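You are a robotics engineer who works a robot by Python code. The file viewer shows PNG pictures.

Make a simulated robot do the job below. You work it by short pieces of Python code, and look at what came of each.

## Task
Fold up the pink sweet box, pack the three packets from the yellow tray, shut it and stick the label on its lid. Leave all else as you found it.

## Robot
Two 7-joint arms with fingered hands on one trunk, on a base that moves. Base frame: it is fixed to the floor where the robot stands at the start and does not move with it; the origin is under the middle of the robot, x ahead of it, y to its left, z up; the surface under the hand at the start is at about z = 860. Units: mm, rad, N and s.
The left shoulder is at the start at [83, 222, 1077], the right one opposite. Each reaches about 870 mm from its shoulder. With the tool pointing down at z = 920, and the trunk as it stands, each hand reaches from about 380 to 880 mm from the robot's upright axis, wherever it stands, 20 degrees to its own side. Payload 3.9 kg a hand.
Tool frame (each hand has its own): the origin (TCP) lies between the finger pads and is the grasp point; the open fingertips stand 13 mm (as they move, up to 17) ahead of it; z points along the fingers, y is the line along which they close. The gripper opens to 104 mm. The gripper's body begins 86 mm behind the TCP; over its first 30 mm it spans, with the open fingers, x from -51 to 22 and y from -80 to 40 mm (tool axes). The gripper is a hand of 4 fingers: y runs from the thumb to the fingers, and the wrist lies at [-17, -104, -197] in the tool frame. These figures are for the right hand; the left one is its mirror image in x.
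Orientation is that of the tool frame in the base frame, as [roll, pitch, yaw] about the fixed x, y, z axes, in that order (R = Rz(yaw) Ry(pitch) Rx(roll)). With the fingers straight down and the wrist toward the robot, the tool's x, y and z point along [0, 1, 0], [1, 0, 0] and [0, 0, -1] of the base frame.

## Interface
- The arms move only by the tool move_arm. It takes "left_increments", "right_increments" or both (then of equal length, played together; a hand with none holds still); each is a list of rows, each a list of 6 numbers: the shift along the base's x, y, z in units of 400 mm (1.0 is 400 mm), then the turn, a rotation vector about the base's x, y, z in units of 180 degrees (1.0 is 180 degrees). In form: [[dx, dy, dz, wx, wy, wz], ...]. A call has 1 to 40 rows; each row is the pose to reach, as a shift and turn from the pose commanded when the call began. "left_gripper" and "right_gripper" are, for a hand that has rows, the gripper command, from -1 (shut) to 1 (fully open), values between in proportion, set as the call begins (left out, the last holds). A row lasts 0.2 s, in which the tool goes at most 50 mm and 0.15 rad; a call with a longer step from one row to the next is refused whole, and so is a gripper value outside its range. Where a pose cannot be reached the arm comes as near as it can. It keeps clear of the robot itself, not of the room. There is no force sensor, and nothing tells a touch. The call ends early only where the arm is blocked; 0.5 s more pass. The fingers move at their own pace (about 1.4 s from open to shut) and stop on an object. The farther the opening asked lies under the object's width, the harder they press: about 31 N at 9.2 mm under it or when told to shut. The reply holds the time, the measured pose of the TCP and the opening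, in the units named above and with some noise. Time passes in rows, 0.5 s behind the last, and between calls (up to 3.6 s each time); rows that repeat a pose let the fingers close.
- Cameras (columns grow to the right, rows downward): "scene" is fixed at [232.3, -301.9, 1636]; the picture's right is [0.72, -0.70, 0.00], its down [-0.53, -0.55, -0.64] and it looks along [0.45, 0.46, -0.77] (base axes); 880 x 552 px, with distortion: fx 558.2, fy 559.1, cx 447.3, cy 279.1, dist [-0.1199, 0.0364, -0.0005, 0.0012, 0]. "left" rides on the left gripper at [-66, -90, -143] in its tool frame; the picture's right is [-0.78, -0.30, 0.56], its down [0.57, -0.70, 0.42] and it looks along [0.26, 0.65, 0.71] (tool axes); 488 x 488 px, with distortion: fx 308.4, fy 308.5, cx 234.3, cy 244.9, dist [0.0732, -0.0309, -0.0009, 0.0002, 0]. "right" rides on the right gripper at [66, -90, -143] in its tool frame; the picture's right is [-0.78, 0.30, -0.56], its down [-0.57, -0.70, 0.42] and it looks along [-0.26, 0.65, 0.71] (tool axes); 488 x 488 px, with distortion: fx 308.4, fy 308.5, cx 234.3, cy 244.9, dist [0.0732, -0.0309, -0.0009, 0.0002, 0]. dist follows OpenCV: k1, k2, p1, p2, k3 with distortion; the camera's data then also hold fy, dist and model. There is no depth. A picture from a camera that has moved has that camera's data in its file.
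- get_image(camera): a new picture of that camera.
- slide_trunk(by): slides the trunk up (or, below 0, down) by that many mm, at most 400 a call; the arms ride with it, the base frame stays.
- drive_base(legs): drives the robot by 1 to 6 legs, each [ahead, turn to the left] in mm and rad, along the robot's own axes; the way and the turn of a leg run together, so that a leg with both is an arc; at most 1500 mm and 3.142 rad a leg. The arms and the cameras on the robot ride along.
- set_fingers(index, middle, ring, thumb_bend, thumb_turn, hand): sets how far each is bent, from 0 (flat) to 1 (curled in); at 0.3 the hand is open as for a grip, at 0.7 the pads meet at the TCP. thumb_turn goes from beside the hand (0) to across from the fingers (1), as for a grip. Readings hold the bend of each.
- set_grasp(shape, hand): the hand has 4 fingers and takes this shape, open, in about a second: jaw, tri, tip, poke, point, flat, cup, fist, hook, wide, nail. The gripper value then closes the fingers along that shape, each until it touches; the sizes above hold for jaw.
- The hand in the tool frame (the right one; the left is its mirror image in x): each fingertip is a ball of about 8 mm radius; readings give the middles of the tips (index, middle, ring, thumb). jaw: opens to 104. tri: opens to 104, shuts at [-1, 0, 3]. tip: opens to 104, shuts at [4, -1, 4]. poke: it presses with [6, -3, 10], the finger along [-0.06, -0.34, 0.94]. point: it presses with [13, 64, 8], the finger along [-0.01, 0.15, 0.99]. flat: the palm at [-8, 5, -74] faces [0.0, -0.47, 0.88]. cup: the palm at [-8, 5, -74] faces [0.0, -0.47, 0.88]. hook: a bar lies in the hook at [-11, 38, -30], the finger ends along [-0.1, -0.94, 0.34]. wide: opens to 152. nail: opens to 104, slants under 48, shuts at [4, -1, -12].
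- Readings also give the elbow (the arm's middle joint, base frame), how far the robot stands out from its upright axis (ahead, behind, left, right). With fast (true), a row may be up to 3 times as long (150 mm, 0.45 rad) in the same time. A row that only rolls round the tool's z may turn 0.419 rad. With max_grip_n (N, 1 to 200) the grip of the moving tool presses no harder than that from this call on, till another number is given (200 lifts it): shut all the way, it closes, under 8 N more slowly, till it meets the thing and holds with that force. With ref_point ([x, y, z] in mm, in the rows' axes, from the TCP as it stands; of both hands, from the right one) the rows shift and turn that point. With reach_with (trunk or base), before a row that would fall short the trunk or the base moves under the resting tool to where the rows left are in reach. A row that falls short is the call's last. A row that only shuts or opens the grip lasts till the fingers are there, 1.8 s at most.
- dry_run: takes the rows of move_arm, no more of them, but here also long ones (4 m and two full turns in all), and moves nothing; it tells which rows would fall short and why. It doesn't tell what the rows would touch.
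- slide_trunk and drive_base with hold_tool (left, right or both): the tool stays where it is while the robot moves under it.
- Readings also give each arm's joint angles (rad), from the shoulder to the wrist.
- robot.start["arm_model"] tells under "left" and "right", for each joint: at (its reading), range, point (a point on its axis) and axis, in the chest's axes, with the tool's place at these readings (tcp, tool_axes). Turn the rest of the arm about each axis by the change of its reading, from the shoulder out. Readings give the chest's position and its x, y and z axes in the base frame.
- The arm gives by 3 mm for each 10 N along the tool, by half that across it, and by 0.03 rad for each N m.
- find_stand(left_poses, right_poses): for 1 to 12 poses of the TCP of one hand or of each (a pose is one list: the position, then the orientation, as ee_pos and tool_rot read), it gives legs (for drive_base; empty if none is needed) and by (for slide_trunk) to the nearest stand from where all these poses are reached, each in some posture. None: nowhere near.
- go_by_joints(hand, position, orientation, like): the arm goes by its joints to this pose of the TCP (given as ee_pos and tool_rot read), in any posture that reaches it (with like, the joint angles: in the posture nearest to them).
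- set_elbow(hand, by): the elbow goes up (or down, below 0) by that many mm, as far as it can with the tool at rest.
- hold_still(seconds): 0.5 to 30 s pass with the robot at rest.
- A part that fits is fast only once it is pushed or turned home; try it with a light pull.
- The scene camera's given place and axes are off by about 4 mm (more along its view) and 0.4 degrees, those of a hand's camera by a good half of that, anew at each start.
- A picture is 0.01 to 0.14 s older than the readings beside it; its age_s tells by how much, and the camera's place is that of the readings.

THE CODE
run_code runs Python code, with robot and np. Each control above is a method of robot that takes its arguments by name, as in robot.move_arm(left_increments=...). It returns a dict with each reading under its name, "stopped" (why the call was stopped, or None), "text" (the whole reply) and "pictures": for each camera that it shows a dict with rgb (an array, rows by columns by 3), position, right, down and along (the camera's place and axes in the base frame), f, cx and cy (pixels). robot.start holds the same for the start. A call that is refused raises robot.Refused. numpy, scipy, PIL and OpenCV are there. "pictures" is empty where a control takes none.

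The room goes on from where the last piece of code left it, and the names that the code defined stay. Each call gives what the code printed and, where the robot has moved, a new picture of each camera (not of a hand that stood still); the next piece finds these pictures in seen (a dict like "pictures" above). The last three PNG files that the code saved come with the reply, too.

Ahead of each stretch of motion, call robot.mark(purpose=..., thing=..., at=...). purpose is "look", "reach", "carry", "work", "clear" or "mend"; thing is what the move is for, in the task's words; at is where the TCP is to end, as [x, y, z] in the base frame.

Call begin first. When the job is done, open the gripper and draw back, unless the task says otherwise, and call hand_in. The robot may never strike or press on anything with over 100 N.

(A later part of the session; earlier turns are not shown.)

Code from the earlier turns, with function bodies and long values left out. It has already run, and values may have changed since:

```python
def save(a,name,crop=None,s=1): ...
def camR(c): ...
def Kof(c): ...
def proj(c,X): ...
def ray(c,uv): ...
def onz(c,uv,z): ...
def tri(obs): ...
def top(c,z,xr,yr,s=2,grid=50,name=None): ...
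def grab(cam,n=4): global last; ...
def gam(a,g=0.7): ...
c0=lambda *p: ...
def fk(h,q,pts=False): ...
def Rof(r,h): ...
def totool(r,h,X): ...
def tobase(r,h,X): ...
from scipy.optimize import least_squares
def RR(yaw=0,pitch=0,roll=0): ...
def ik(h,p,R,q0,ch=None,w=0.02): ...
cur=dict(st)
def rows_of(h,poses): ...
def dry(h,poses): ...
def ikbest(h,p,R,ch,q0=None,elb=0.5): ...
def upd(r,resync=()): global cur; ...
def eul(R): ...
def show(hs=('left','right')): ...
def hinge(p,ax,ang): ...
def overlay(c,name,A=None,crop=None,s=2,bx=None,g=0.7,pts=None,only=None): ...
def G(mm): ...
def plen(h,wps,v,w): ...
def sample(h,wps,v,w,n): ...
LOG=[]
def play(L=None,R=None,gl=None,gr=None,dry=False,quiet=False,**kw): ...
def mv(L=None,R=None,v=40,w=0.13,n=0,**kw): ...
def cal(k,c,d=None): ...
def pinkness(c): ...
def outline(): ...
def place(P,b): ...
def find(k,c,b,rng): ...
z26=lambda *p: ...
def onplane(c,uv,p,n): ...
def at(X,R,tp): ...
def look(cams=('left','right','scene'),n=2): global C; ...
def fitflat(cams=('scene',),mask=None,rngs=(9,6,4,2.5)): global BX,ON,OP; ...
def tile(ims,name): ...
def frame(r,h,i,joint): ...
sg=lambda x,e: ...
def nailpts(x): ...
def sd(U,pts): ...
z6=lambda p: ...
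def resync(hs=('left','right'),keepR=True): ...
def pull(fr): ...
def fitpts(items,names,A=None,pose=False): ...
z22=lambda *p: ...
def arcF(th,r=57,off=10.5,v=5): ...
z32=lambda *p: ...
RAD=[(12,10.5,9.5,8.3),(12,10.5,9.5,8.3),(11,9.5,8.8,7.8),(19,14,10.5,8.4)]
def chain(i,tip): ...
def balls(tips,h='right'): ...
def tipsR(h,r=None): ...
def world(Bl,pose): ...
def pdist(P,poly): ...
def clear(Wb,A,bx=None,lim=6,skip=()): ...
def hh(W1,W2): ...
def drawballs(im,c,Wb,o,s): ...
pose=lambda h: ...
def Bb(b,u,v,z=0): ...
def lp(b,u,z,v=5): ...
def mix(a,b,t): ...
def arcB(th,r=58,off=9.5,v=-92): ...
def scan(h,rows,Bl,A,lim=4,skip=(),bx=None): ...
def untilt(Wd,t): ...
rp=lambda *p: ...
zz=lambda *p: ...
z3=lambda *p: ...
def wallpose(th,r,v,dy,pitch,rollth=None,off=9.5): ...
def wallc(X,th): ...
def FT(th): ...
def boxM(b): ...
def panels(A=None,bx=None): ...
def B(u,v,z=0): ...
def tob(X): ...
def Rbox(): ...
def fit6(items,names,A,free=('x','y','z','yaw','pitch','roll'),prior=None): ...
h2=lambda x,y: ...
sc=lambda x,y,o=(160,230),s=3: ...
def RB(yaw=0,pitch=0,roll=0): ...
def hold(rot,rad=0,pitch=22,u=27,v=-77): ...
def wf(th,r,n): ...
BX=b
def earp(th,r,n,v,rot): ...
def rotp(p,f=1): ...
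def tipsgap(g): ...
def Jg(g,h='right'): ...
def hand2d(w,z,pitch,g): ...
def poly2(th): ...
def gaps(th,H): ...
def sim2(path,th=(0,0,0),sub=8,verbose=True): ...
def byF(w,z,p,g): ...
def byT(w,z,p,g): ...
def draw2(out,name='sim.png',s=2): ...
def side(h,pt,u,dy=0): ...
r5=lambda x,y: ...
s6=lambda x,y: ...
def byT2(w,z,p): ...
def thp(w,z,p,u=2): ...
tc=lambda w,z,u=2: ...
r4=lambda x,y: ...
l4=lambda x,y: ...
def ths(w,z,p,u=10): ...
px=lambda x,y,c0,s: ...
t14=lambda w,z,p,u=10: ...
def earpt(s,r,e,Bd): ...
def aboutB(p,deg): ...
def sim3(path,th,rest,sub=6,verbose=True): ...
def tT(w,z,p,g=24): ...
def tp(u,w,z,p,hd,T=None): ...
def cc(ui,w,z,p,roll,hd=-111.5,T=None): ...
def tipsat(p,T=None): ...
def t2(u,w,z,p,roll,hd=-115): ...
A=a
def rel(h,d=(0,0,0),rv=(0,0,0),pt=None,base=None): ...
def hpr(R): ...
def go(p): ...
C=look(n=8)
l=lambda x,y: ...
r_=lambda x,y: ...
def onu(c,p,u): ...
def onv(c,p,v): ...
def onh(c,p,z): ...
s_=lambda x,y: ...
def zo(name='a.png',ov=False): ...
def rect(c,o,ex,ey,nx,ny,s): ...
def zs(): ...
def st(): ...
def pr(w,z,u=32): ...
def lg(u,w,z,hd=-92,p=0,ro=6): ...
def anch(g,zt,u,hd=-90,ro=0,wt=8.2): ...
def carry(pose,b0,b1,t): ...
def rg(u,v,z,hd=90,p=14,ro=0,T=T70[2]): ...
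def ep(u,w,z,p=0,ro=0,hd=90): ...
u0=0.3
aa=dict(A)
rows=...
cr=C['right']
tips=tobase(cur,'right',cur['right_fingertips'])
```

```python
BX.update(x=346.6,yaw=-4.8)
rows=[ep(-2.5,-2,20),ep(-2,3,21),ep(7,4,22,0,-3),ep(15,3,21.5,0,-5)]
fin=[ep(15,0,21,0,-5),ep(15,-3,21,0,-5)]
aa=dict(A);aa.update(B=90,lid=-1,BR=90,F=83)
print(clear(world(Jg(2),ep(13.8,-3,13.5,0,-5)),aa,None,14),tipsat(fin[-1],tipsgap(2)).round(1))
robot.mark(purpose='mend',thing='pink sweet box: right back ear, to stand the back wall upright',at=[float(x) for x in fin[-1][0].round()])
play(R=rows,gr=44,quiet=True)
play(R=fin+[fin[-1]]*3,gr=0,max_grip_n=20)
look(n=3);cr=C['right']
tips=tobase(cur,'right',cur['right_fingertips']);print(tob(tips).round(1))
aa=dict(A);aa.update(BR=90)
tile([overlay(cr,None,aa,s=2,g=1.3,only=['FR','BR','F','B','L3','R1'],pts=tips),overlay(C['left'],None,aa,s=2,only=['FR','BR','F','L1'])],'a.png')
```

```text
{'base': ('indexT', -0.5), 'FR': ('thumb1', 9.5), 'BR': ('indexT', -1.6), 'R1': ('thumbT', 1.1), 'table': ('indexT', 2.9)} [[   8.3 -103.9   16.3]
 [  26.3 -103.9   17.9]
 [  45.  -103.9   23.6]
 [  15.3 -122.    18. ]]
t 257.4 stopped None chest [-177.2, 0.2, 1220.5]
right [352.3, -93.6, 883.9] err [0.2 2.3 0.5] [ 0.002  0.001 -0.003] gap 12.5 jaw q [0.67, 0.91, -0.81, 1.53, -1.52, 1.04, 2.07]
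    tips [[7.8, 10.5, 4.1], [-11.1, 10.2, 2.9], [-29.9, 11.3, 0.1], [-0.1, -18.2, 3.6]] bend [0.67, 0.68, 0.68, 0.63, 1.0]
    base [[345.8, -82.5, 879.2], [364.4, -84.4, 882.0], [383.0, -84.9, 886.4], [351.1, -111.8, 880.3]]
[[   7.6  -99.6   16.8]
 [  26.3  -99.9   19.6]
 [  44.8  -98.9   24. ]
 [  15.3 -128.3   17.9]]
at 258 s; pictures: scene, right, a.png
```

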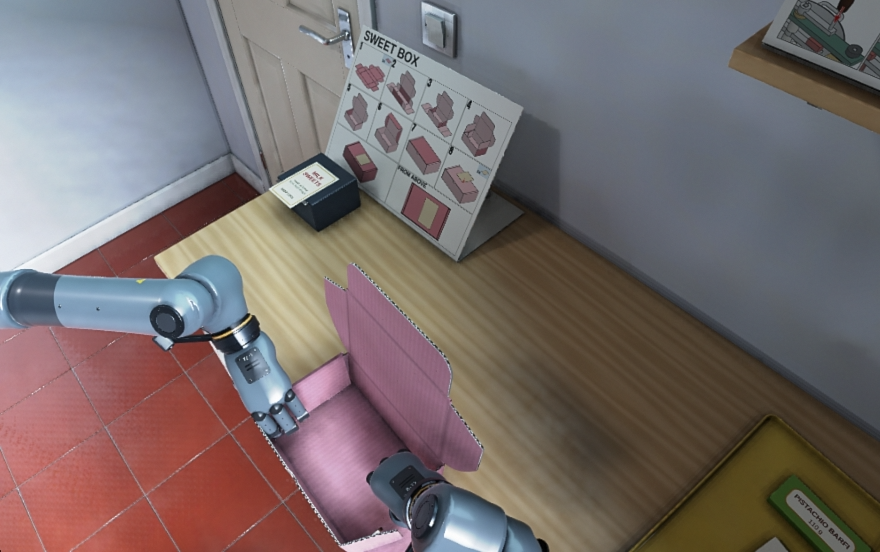

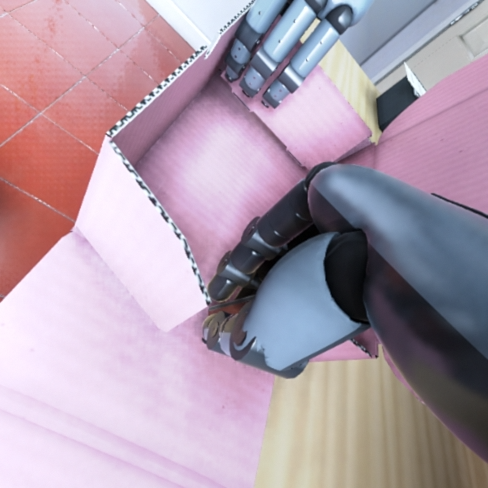

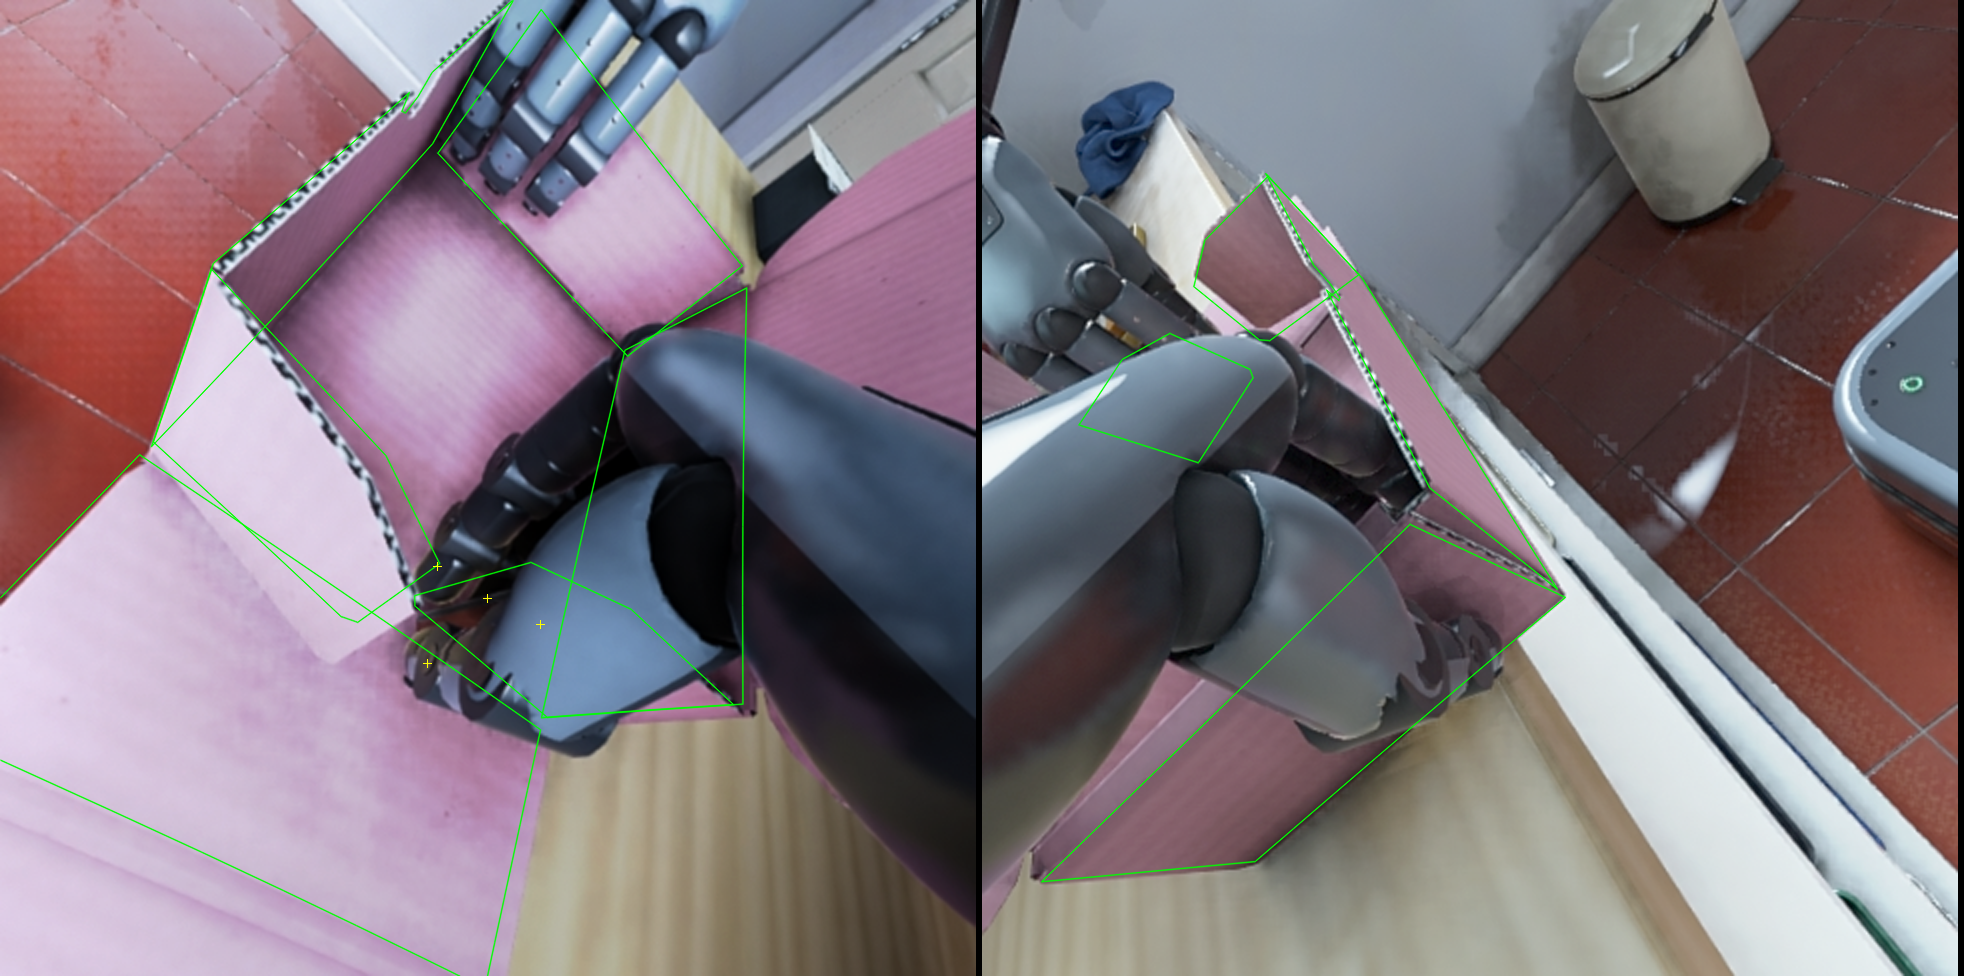

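```python
C=look()
save(gam(C['scene']['rgb']),'a.png',s=2)
save(gam(C['left']['rgb']),'b.png',s=2)
save(gam(C['right']['rgb']),'c.png',s=2)
```

```text
at 258 s; pictures: a.png, b.png, c.png
```

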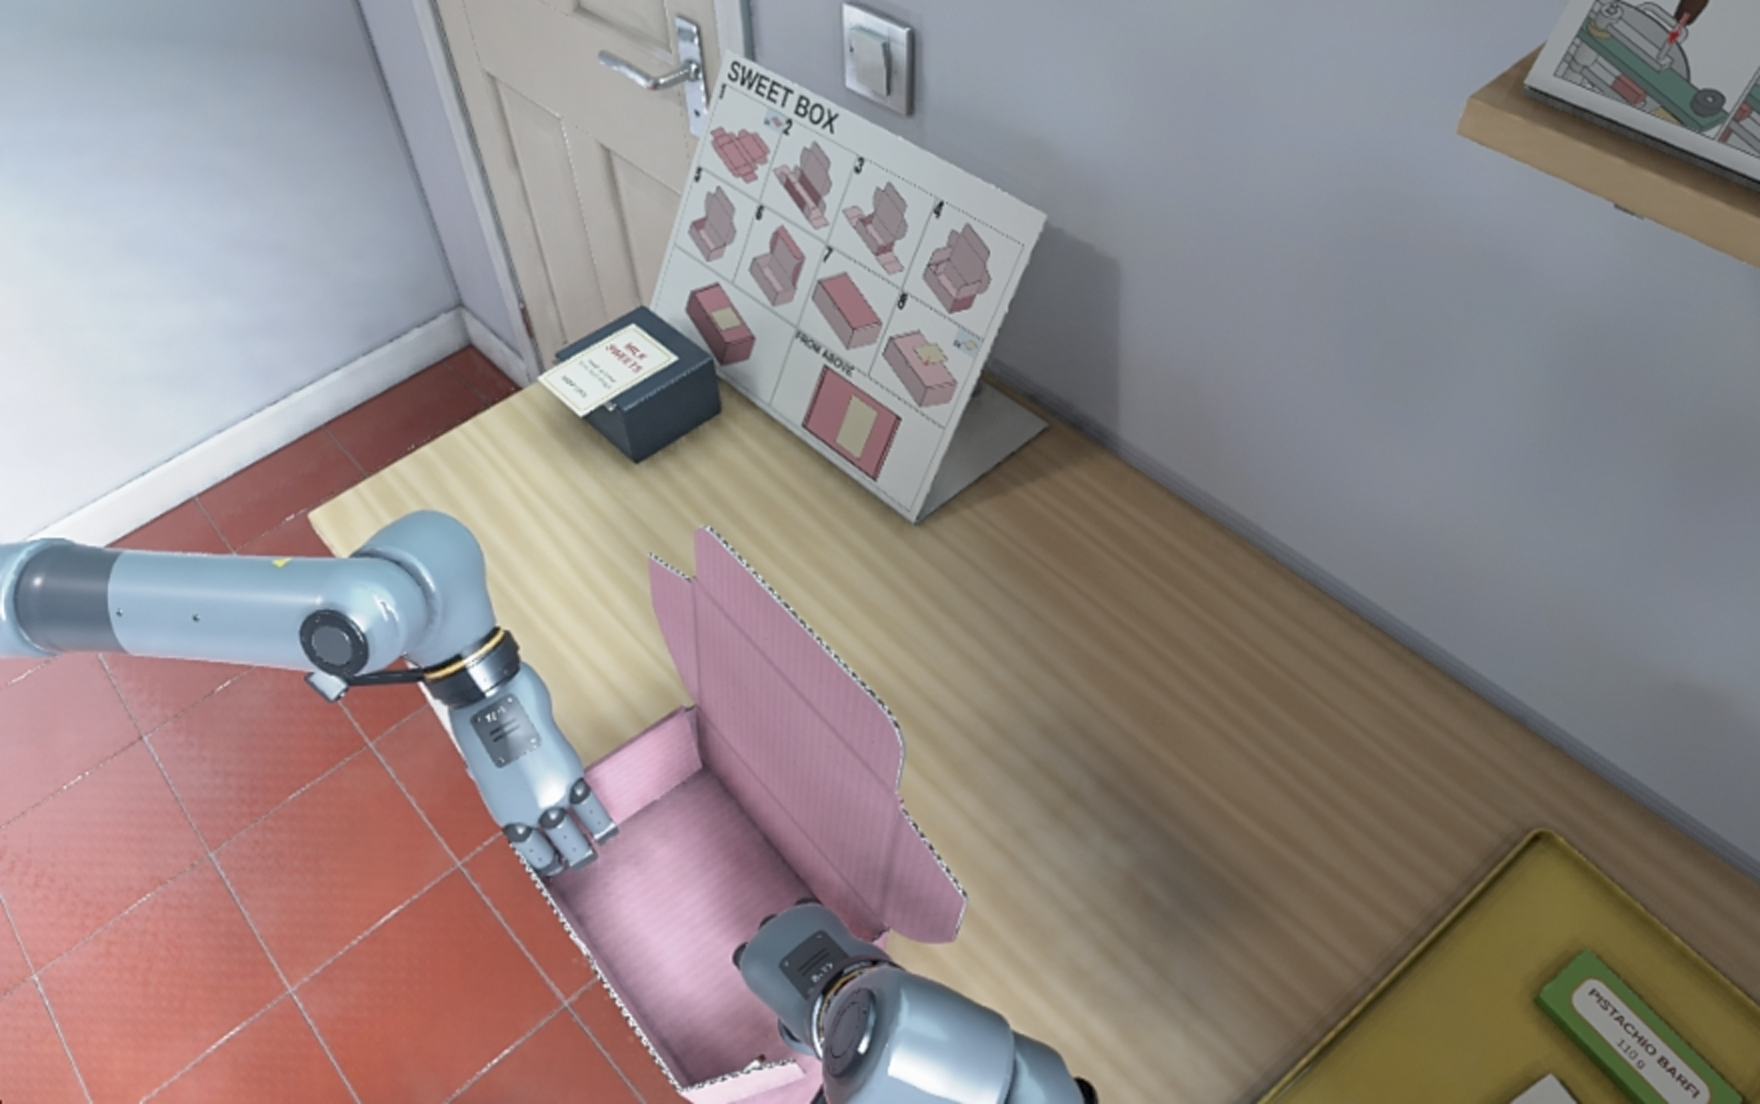

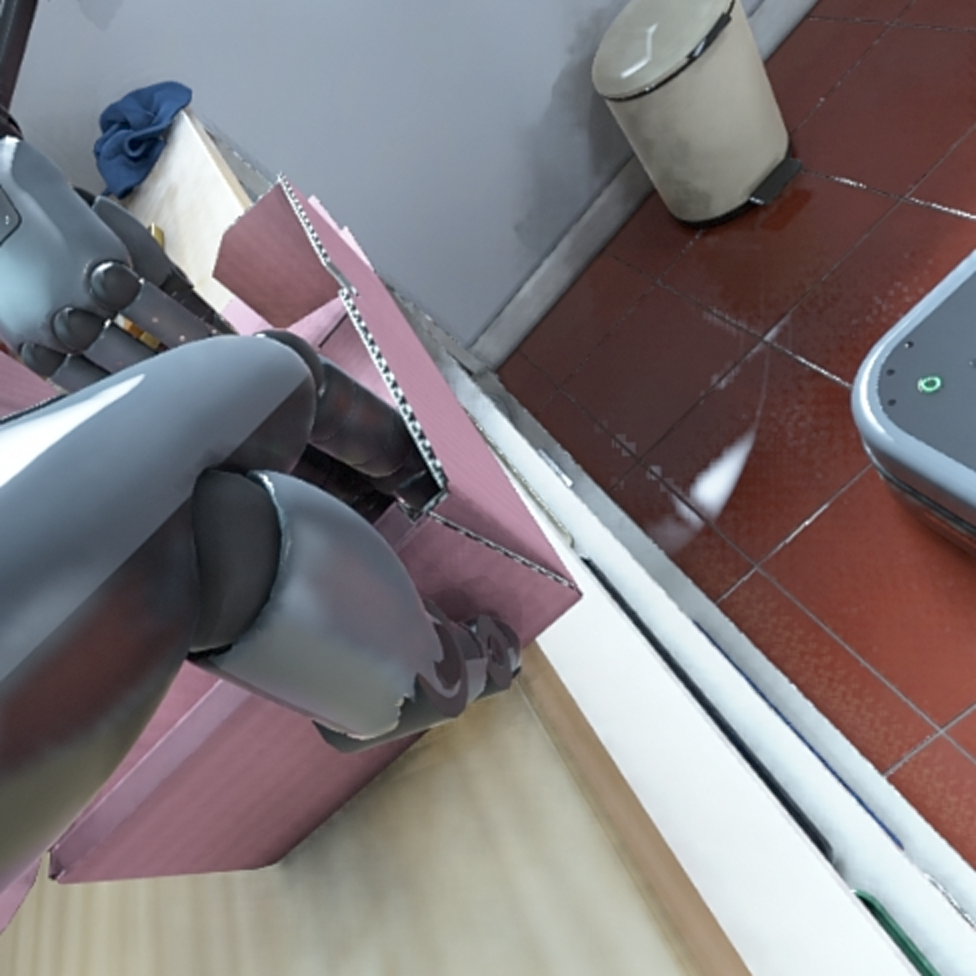

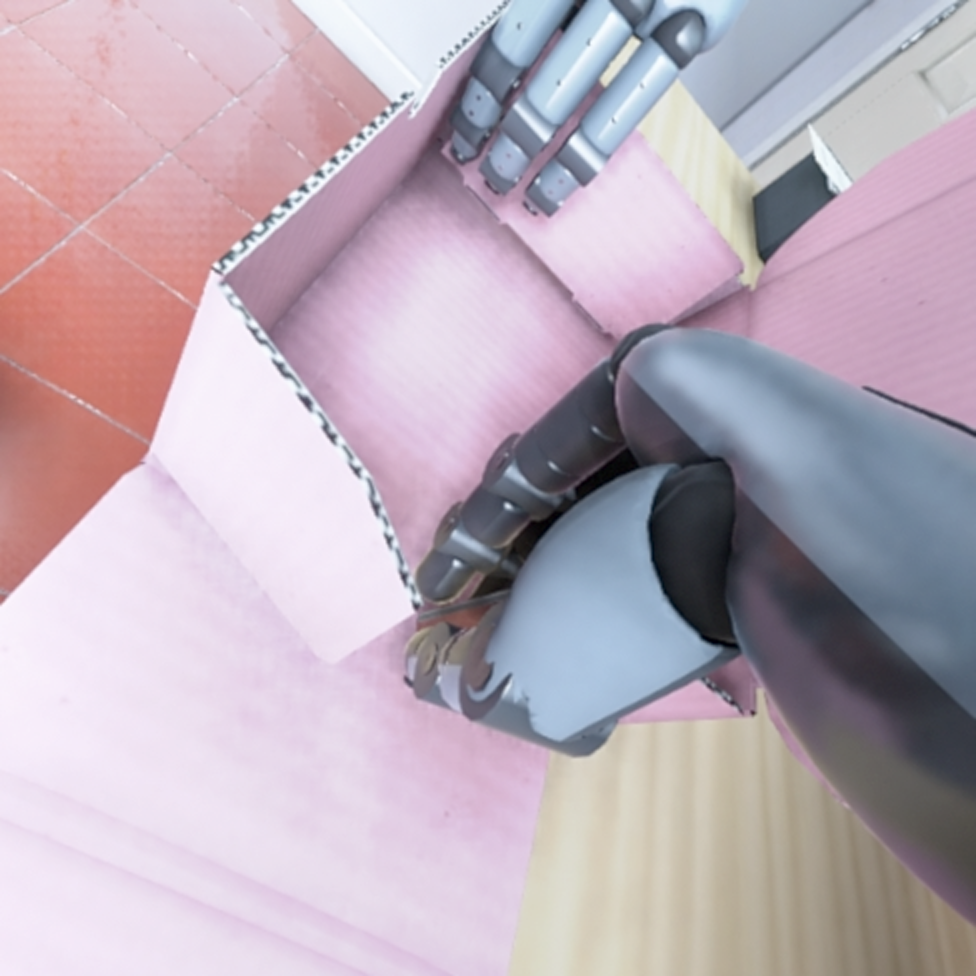

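```python
st()
print([k for k in cur.keys()])
```

```text
L [[-62.7, -20.3, 20.0], [-44.3, -20.8, 21.8], [-23.5, -20.0, 27.0], [-51.7, 8.0, 22.0]] 
R [[7.6, -215.0, 16.8], [26.3, -215.3, 19.6], [44.8, -214.3, 24.0], [15.3, -243.7, 17.9]]
['stopped', 'text', 't', 'left_ee_pos', 'left_tool_rot', 'left_finger_gap', 'left_shape', 'left_bend', 'left_fingertips', 'left_joint angles', 'left_elbow', 'right_ee_pos', 'right_tool_rot', 'right_finger_gap', 'right_shape', 'right_bend', 'right_fingertips', 'right_joint angles', 'right_elbow', "right joints allow a turn about the tool's z of", 'trunk travel left (down, up)', 'robot x, y, heading', 'stands out', 'chest position', 'chest axes', 'pictures']
at 258 s; pictures: none, as the robot has not moved
```

```python
r=robot.hold_still(seconds=0.5);upd(r);show();st()
C=look()
overlay(C['right'],'a.png',A,s=2)
overlay(C['scene'],'b.png',A,crop=(220,240,560,552),s=3)
overlay(C['left'],'c.png',A,crop=(0,60,330,460),s=3)
```

```text
t 258.2 stopped None chest [-177.2, 0.2, 1220.5]
left [303.0, 133.3, 886.1] err [-0.7 -1.1 -0.8] [0.004 0.009 0.008] gap 16.2 jaw q [0.54, 1.03, -0.7, 2.01, 1.59, -1.16, -0.97]
    tips [[-8.2, 17.7, 2.7], [10.2, 16.6, 2.6], [31.3, 14.0, -0.6], [0.0, -10.1, 1.8]] bend [0.63, 0.64, 0.66, 0.66, 1.0]
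    base [[292.2, 117.2, 882.6], [310.4, 115.2, 884.4], [331.3, 114.2, 889.6], [304.9, 143.2, 884.3]]
right [352.2, -93.3, 883.8] err [0.1 2.6 0.4] [ 0.002  0.002 -0.001] gap 0.3 jaw q [0.67, 0.91, -0.81, 1.53, -1.52, 1.04, 2.07]
    tips [[7.2, 3.2, 2.6], [-10.1, 4.3, 4.7], [-30.3, 4.9, 0.3], [0.2, -9.3, 1.9]] bend [0.71, 0.71, 0.71, 0.67, 1.0]
    base [[345.5, -89.5, 880.6], [363.0, -89.9, 880.0], [382.7, -91.0, 886.1], [351.4, -102.6, 881.9]]
L [[-62.6, -20.4, 20.2], [-44.2, -20.9, 22.0], [-23.4, -20.2, 27.2], [-52.1, 6.5, 21.9]] 
R [[7.9, -222.0, 18.2], [25.3, -220.9, 17.6], [45.1, -220.3, 23.7], [14.8, -234.5, 19.5]]
at 258 s; pictures: scene, a.png, b.png, c.png
```

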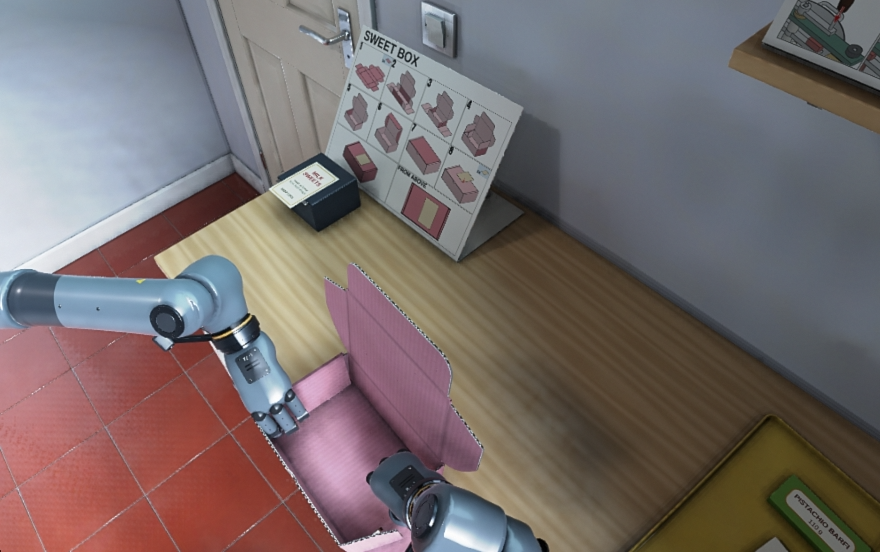

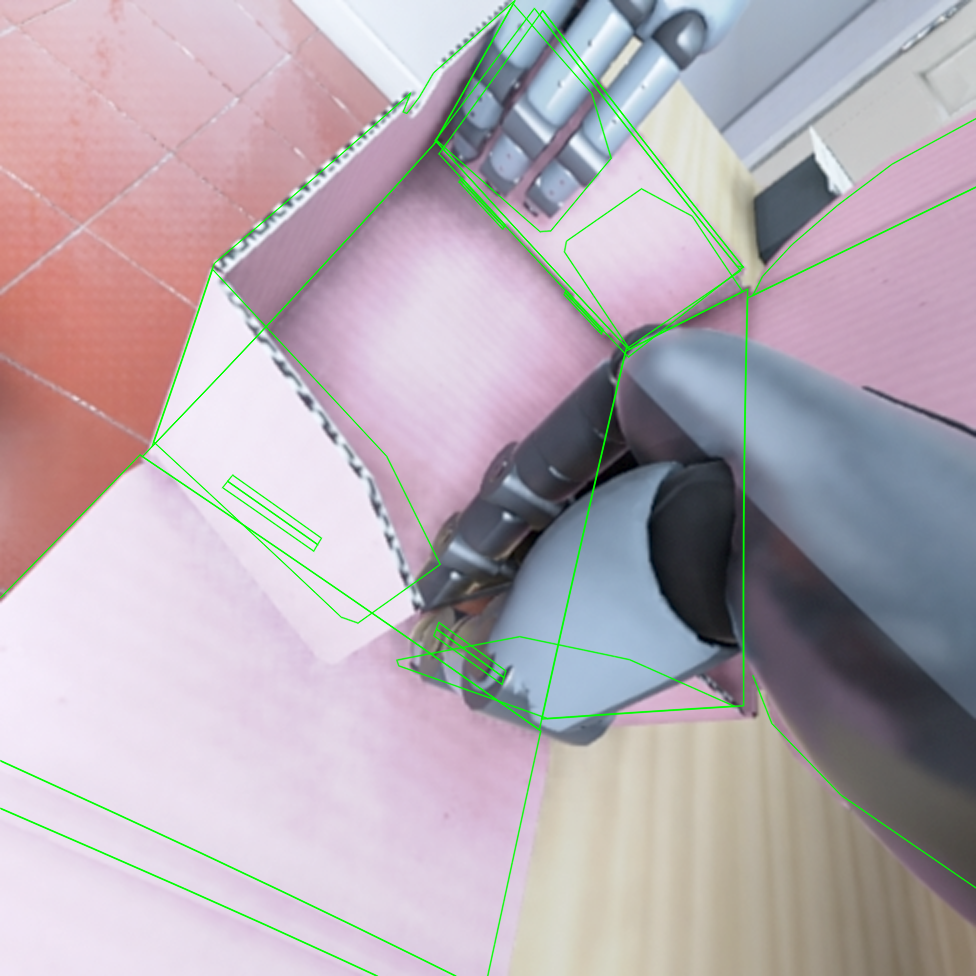

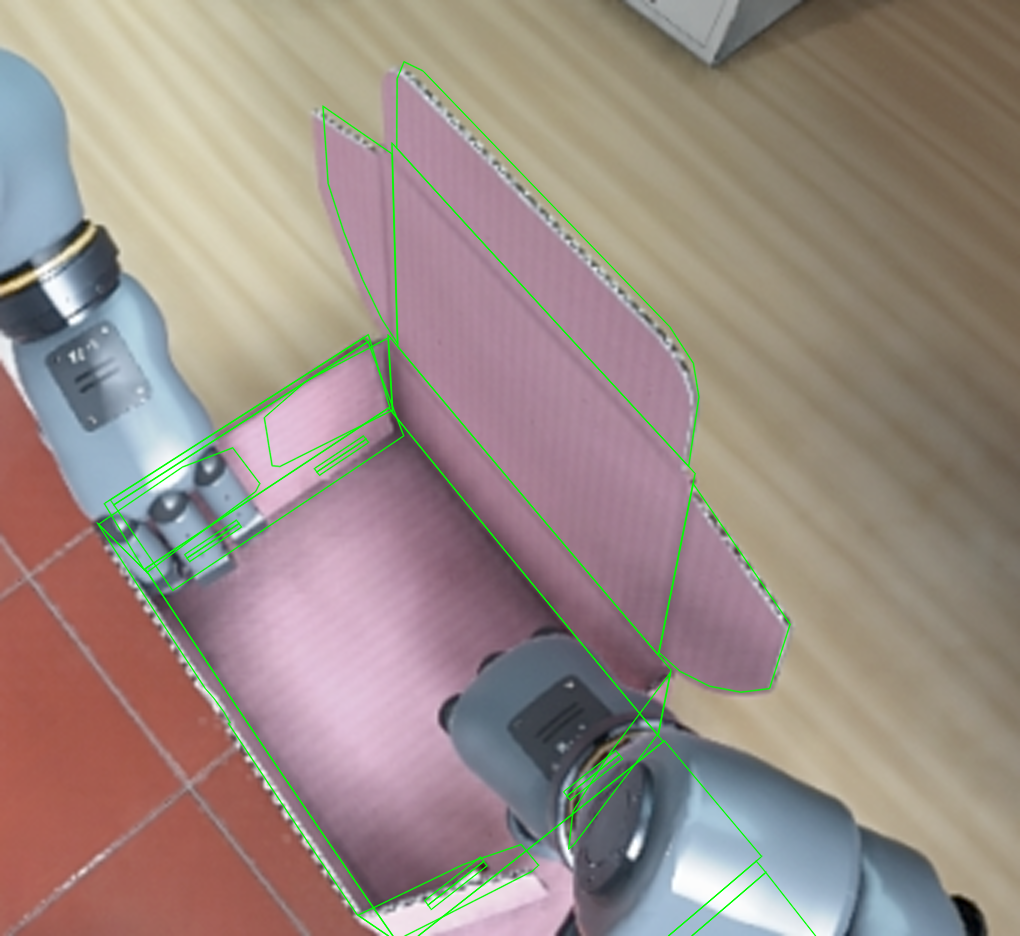

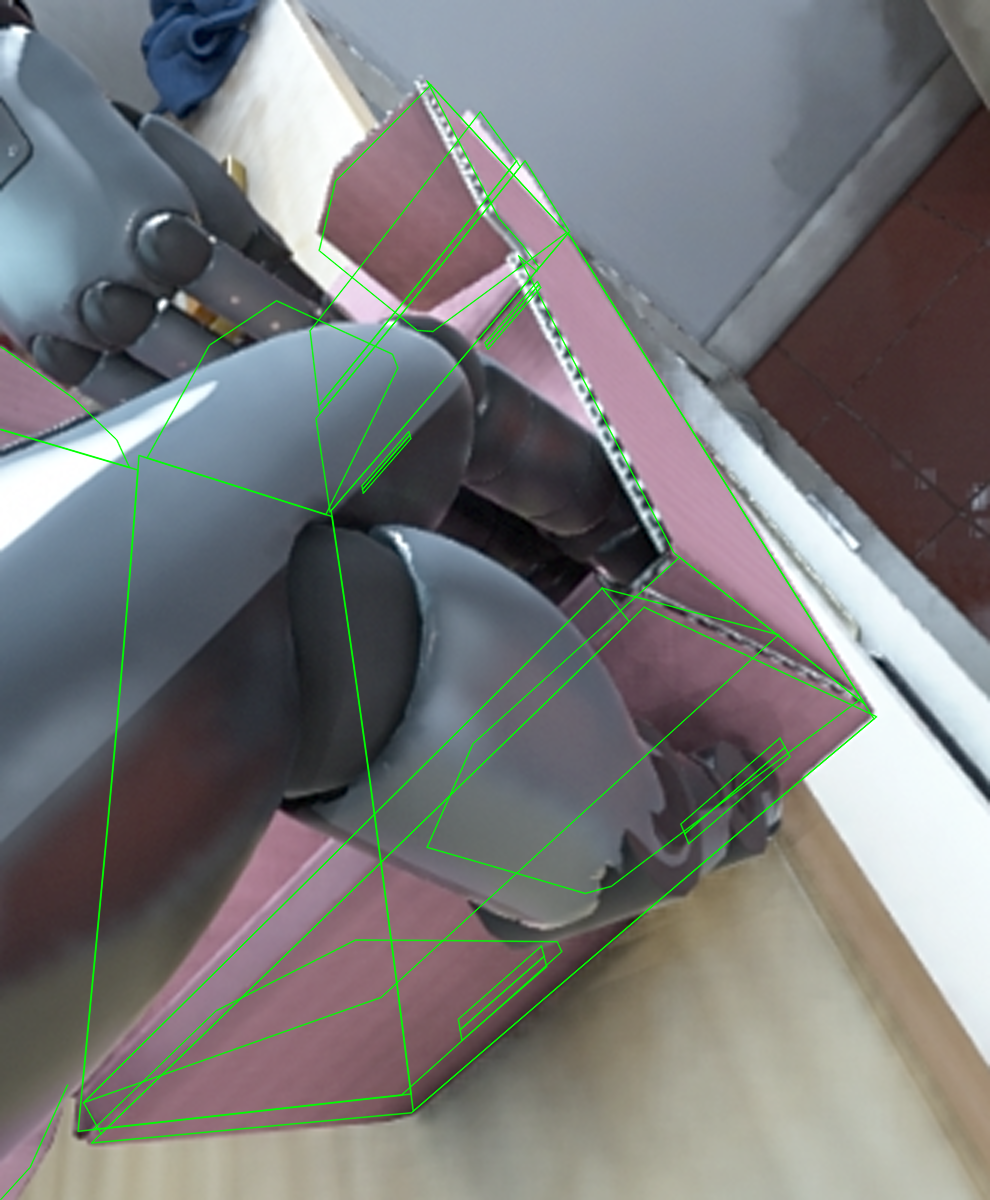

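```python
save(gam(C['right']['rgb'],1.3),'a.png',crop=(150,230,400,400),s=6)
save(gam(C['right']['rgb'],1.5),'b.png',crop=(50,110,250,350),s=5)
save(gam(C['scene']['rgb']),'c.png',crop=(320,440,480,552),s=8)
```

```text
at 258 s; pictures: a.png, b.png, c.png
```

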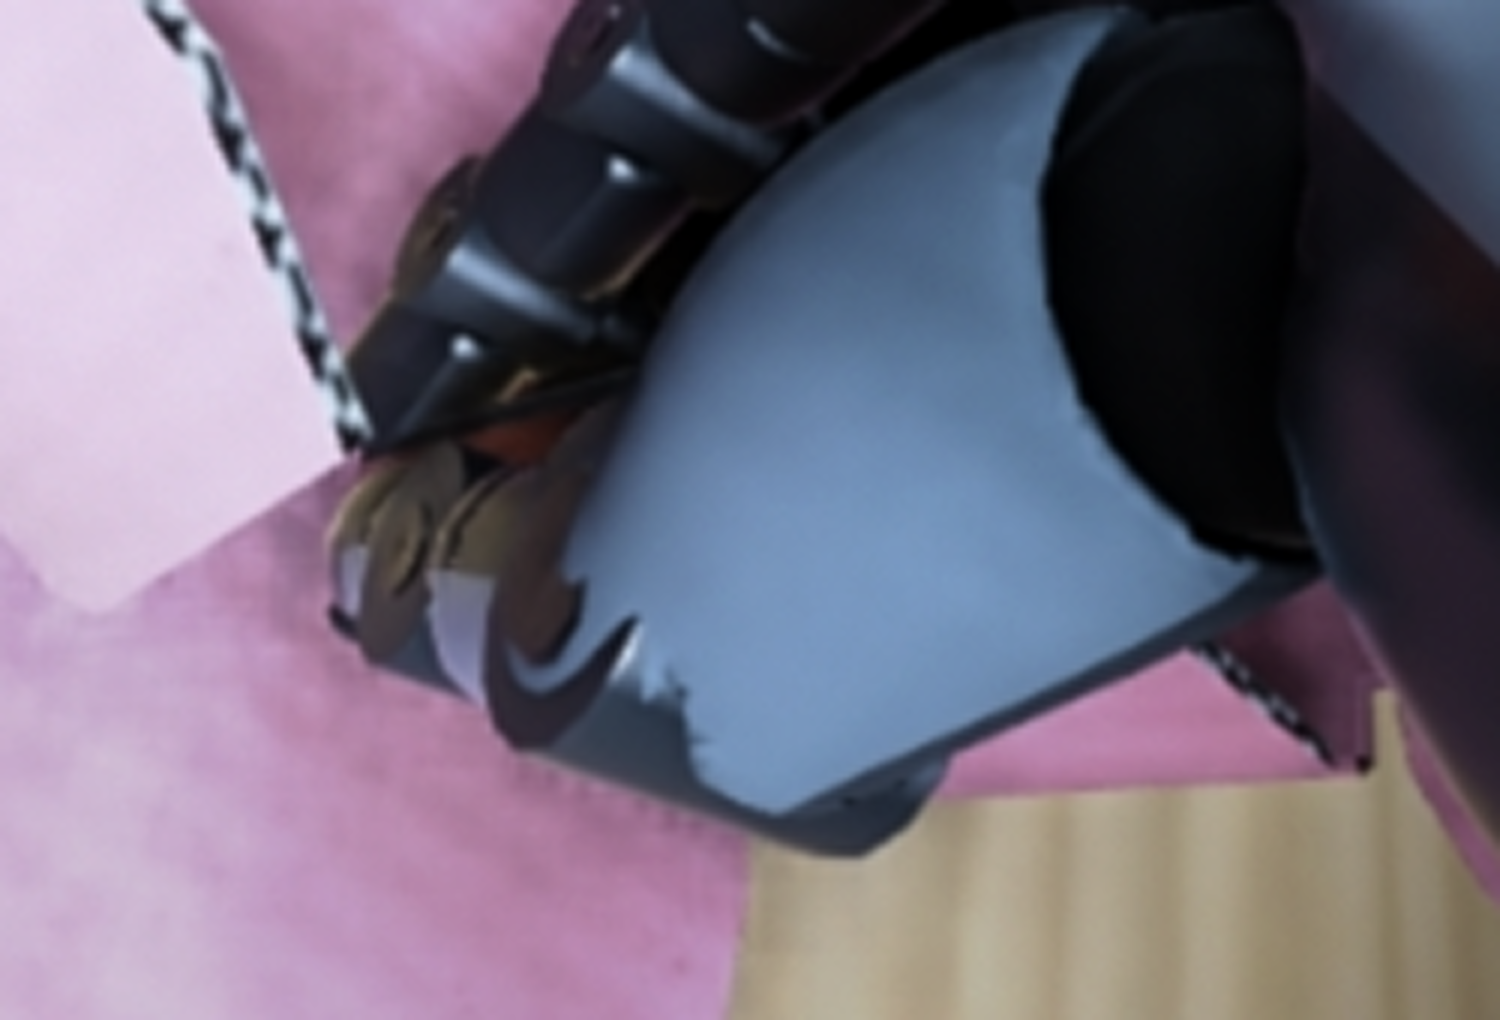

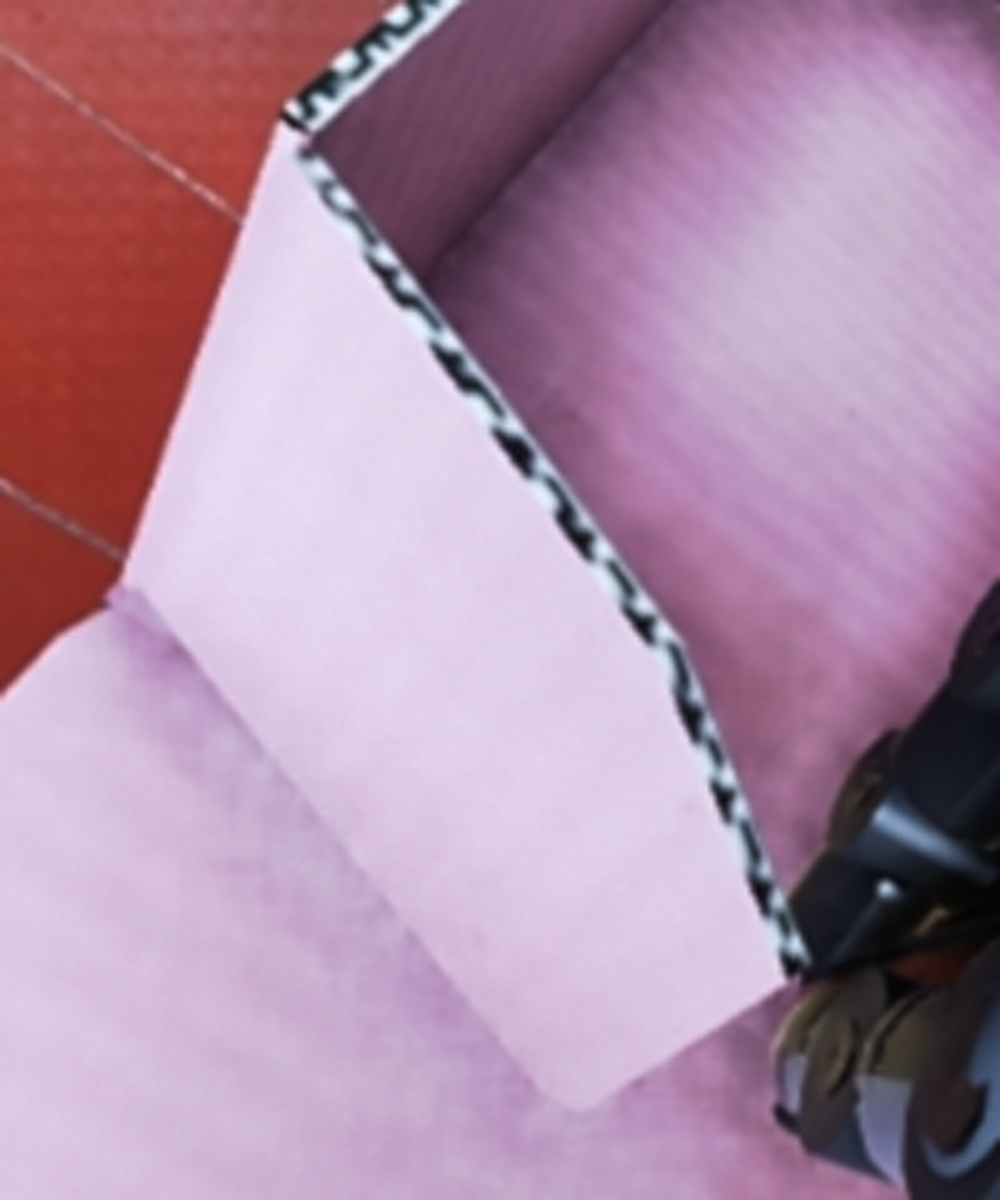

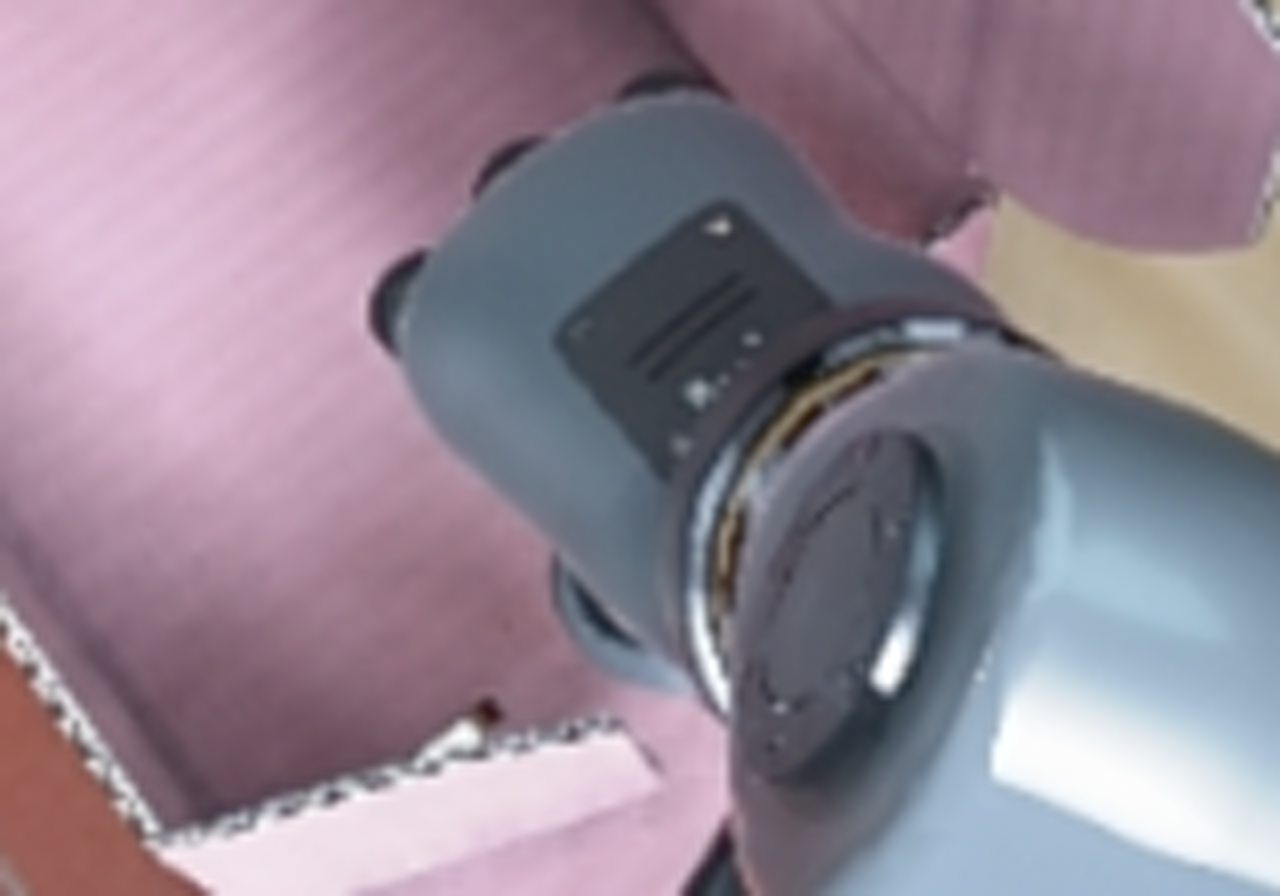

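```python
cr=C['right'];cs=C['scene'];cl=C['left']
items=[(cr,'FR',5,px(300,150,(50,110),5)),(cr,'FR',4,px(668,645,(50,110),5)),(cr,'FR',3,px(795,965,(50,110),5)),(cr,'FR',2,px(580,1108,(50,110),5)),
(cr,'F',8,px(292,112,(50,110),5)),(cr,'R1',0,px(112,597,(50,110),5)),(cr,'R1',3,px(752,835,(150,230),6)) if False else (cr,'B',3,px(1362,768,(150,230),6)),
(cs,'tuck',1,px(377,152,(220,240),3)) if False else (cs,'DR',5,px(790,622,(220,240),3)),(cs,'DL',5,px(316,112,(220,240),3)),(cs,'FR',3,px(625,722,(320,440),8)),(cs,'F',8,px(155,845,(320,440),8)),
(cl,'L1',0,px(873,713,(0,60),3)),(cl,'L1',3,px(411,1112,(0,60),3)),(cl,'F',8,px(421,82,(0,60),3)),(cl,'F',2,px(667,553,(0,60),3))]
a,b=fit6(items,['F','B','FR','lid'],A,free=('x','y','yaw'),prior={'lid':(-1,1)})
print(clear(world(balls(tipsR('right')),pose('right')),dict(a,BR=90),b,lim=12))
```

```text
{'F': 83.0, 'B': 81.2, 'FR': -293.1, 'lid': 2.7} {'x': 347.9, 'y': 16.7, 'z': 862.4, 'yaw': -4.5, 'pitch': 0.0, 'roll': 0.0} res [1.8 2.3 2.2 2.1 3.9 1.4 2.  0.5 2.1 0.4 1.5 1.  0.8 0.9 1.1]
{'base': ('middleT', 8.3), 'FR': ('thumb1', 10.0), 'BR': ('indexT', -3.8), 'R1': ('thumbT', 10.1), 'table': ('middleT', 11.7)}
at 258 s; pictures: none, as the robot has not moved
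```

```python
BX.update(x=347.6,y=16.9,yaw=-4.6)
A.update(FR=67.,BR=74.,F=83.,B=82.5,lid=-.5)
print(RAD)
def eartop(n,s,a=None):
    P=panels(a or A)[n]; return P[5]+(P[4]-P[5])*s/46
print(tob(eartop('FR',36)),tob(eartop('BR',36)))
def earpress(pf,pb,dz=8.3,fi=1,ro=0):
    "thumb ball over pf, finger fi over pb"
    pf=np.array(pf)+[0,0,dz];pb=np.array(pb)+[0,0,dz];L=np.linalg.norm(pb-pf)
    gs=np.arange(20,104,.1);d=[np.linalg.norm(tipsgap(g)[fi]-tipsgap(g)[3]) for g in gs];g=float(np.interp(L,d,gs));T=tipsgap(g)
    f=lambda x:RR(x[0],x[1],ro)@(T[fi]-T[3])-(pb-pf)
    x=least_squares(f,[0,0]).x
    return at(pf,RR(x[0],x[1],ro),T[3]),g,x
for fi in (0,1):
    P,g,x=earpress(eartop('FR',36),eartop('BR',36),fi=fi);print(fi,tob(P[0]),g,x,clear(world(Jg(g),P),A,lim=15))
P,g,x=earpress(eartop('FR',36),eartop('BR',36),fi=0)
up=(P[0]+[0,0,22],P[1])
wp=[ep(12,2,60,0,-3),ep(5,4,92,0,0,hd=80),(up[0]+[0,0,4],RR(45,0,0)),up]
rows=sample('right',wp,30,.13,18)
play(R=rows,dry=True)
scan('right',rows,Jg(40),A)
```

```text
[(12, 10.5, 9.5, 8.3), (12, 10.5, 9.5, 8.3), (11, 9.5, 8.8, 7.8), (19, 14, 10.5, 8.4)]
[[ -48.6 -125.7   67.2]] [[  47.7 -121.5   67.6]]
0 [[  -0.7 -129.    80. ]] 78.60639421357635 [-8.55856826  2.21552573] {'FR': ('thumbT', -1.1), 'BR': ('indexT', -1.0)}
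1 [[  -1.2 -118.1   80. ]] 78.57955280252122 [4.41987258 2.21660968] {'FR': ('thumbT', -1.1), 'BR': ('middleT', -1.0)}
right hand would fall short: row 14, 15, 16, 17, 18 (row 14: joint 5, 7 at its end (1 is at the shoulder); short by 2.0 mm and 0.07 rad; another posture of the arm reaches the last pose; with reach_with the robot looks for a place from which the rows are in reach)
at 258 s; pictures: scene
```

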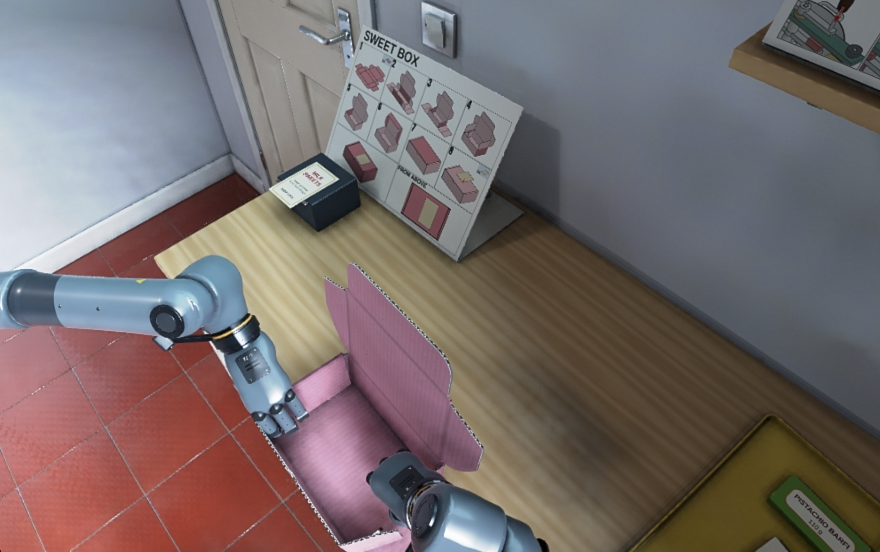

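```python
print([ (j['range']) for j in robot.start['arm_model']['right']['joints']] if 'joints' in robot.start['arm_model']['right'] else robot.start['arm_model']['right'])
q=np.array(cur['right_joint angles']);print(q,cur['right_elbow'])
for r_0 in LOG[::6]:
    print(r_0['t'],np.round(r_0['right_joint angles'],2),np.round(r_0['right_ee_pos']),np.round(hpr(Rof(r_0,'right'))) if hpr(Rof(r_0,'right')) is not None else '')
```

```text
{'at': [1.06587, 1.22732, -0.52569, 1.8696, -1.9429, 1.57289, -2.38848], 'range': [[-1.15192, 2.96706], [-0.40143, 2.56563], [-2.56563, 2.56563], [0.03491, 2.51327], [-2.86234, 2.86234], [-2.00713, 2.00713], [-3.00197, 3.00197]], 'point': [[69.8, -153.6, 0.1], [87.8, -219.9, 10.2], [133.3, -293.7, 6.7], [262.6, -452.2, 11.8], [347.6, -397.8, 62.6], [448.7, -194.4, 139.5], [481.8, -194.4, 95.6]], 'axis': [[-0.0001, -0.9553, 0.2955], [-0.4837, -0.2586, -0.8362], [0.5251, -0.8501, -0.0408], [-0.3629, -0.2671, 0.8927], [0.5811, 0.684, 0.4409], [-0.5466, 0.7294, -0.4113], [0.6018, 0.0006, -0.7987]], 'slides': [False, False, False, False, False, False, False], 'tcp': [553.1, -177.5, -57.1], 'tool_axes': [[-0.0005, 1.0, 0.0003], [1.0, 0.0005, -0.0001], [-0.0001, 0.0003, -1.0]]}
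[ 0.674  0.908 -0.806  1.527 -1.518  1.04   2.07 ] [77.7, -415.3, 1092.5]
10.8 [-0.26  0.7  -0.96  2.39 -0.72 -0.96  1.05] [385. -57. 904.] [19. 25. -0.]
25.3 [-0.22  1.03 -0.8   1.75 -0.43  0.61  0.76] [ 159. -129.  756.] [75. 35. -0.]
42.1 [-0.33  0.83 -0.57  1.67 -0.79  0.74  0.98] [ 159. -129.  753.] [75. 35. -0.]
62.5 [ 0.47  1.16 -1.45  2.09 -1.38 -0.21  2.13] [151.   2. 832.] [67. 28. -1.]
79.8 [ 0.91  0.91 -1.04  1.03 -1.06  1.35  1.78] [ 382. -182.  895.] [92.  1. 13.]
97.8 [ 0.84  1.03 -1.    1.12 -1.09  1.16  1.67] [ 416. -233.  892.] [88.  0. -0.]
122.8 [ 0.85  0.93 -1.06  1.46 -1.29  1.01  1.99] [344. -78. 881.] [95.  0.  0.]
141.8 [ 0.85  0.9  -1.06  1.42 -1.28  1.03  2.01] [339. -77. 876.] [93.  0.  3.]
158.0 [ 0.85  0.91 -1.06  1.42 -1.28  1.02  2.  ] [344. -77. 875.] [93.  1.  2.]
168.3 [ 0.93  0.95 -1.13  1.56 -1.52  0.94  2.19] [345. -76. 877.] [93. -8. -7.]
180.5 [ 0.83  0.89 -0.87  1.41 -1.44  1.32  1.9 ] [ 348. -115.  913.] [105.  -6.   0.]
191.0 [ 0.73  0.93 -0.88  1.55 -1.56  1.12  1.96] [ 336. -105.  877.] [101.  -8.  -7.]
204.3 [ 0.73  0.93 -0.88  1.55 -1.56  1.11  1.96] [ 339. -107.  876.] [101.  -8.  -7.]
220.9 [ 0.62  0.5  -0.75  1.41 -1.26  0.83  1.93] [341. 103. 946.] [89. 33.  2.]
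232.4 [ 0.64  0.43 -0.74  1.24 -1.17  0.97  1.77] [345. 102. 928.] [95. 34.  4.]
244.3 [ 0.55  1.05 -0.62  1.68 -1.31  1.12  2.09] [ 323. -123.  959.] [87.  8. -0.]
255.9 [ 0.66  0.92 -0.8   1.53 -1.51  1.04  2.06] [ 351. -102.  885.] [90.  0. -5.]
at 258 s; pictures: none, as the robot has not moved
```

```python
ch=np.array(cur['chest position'])
for q0 in ([0.3,0.9,-0.6,1.8,1.3,-1.2,-.5],[0.3,0.9,-0.6,1.8,-1.3,-1.2,1.5],[0.6,0.9,-0.8,1.6,-2.3,1.2,3]):
    q,e1,e2,m=ikbest('right',*up,ch,q0);print(q.round(2),round(e1,1),round(e2,1),round(m,2))
def track(h,rows,q0=None):
    q=np.array(cur[h+'_joint angles']) if q0 is None else q0
    for i,p in enumerate(rows):
        q,e1,e2=ik(h,*p,q,ch);print(i,q.round(2),round(e1,1),round(e2,1))
    return q
for hd,p_ in((65,32),(60,38),(55,42)):
    wp=[ep(12,2,60,0,-3),ep(0,6,100,14,0,hd=82),ep(-10,10,112,p_,0,hd=hd),ep(-10,10,114,p_-6,0,hd=hd-25),(up[0]+[-3,0,6],RR(12,12,0)),up]
    rows=sample('right',wp,30,.13,20)
    print(hd,p_);play(R=rows,dry=True)
    scan('right',rows,Jg(50),A)
q=track('right',rows)
```

```text
[ 0.63  0.9  -0.93  2.28  0.37 -1.62  1.39] 0.0 0.0 0.23
[ 0.19  0.06 -0.48  2.13 -0.29 -1.72  0.59] 0.0 0.0 0.29
Traceback (most recent call last):
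  File "code238", line 3, in <module>
    q,e1,e2,m=ikbest('right',*up,ch,q0);print(q.round(2),round(e1,1),round(e2,1),round(m,2))
              ~~~~~~^^^^^^^^^^^^^^^^^^^
  File "code8", line 7, in ikbest
    s=least_squares(f,q0,bounds=(rg[:,0]+.01,rg[:,1]-.01)); e=f(s.x)
ValueError: Initial guess is outside of provided bounds
at 258 s; pictures: none, as the robot has not moved
```

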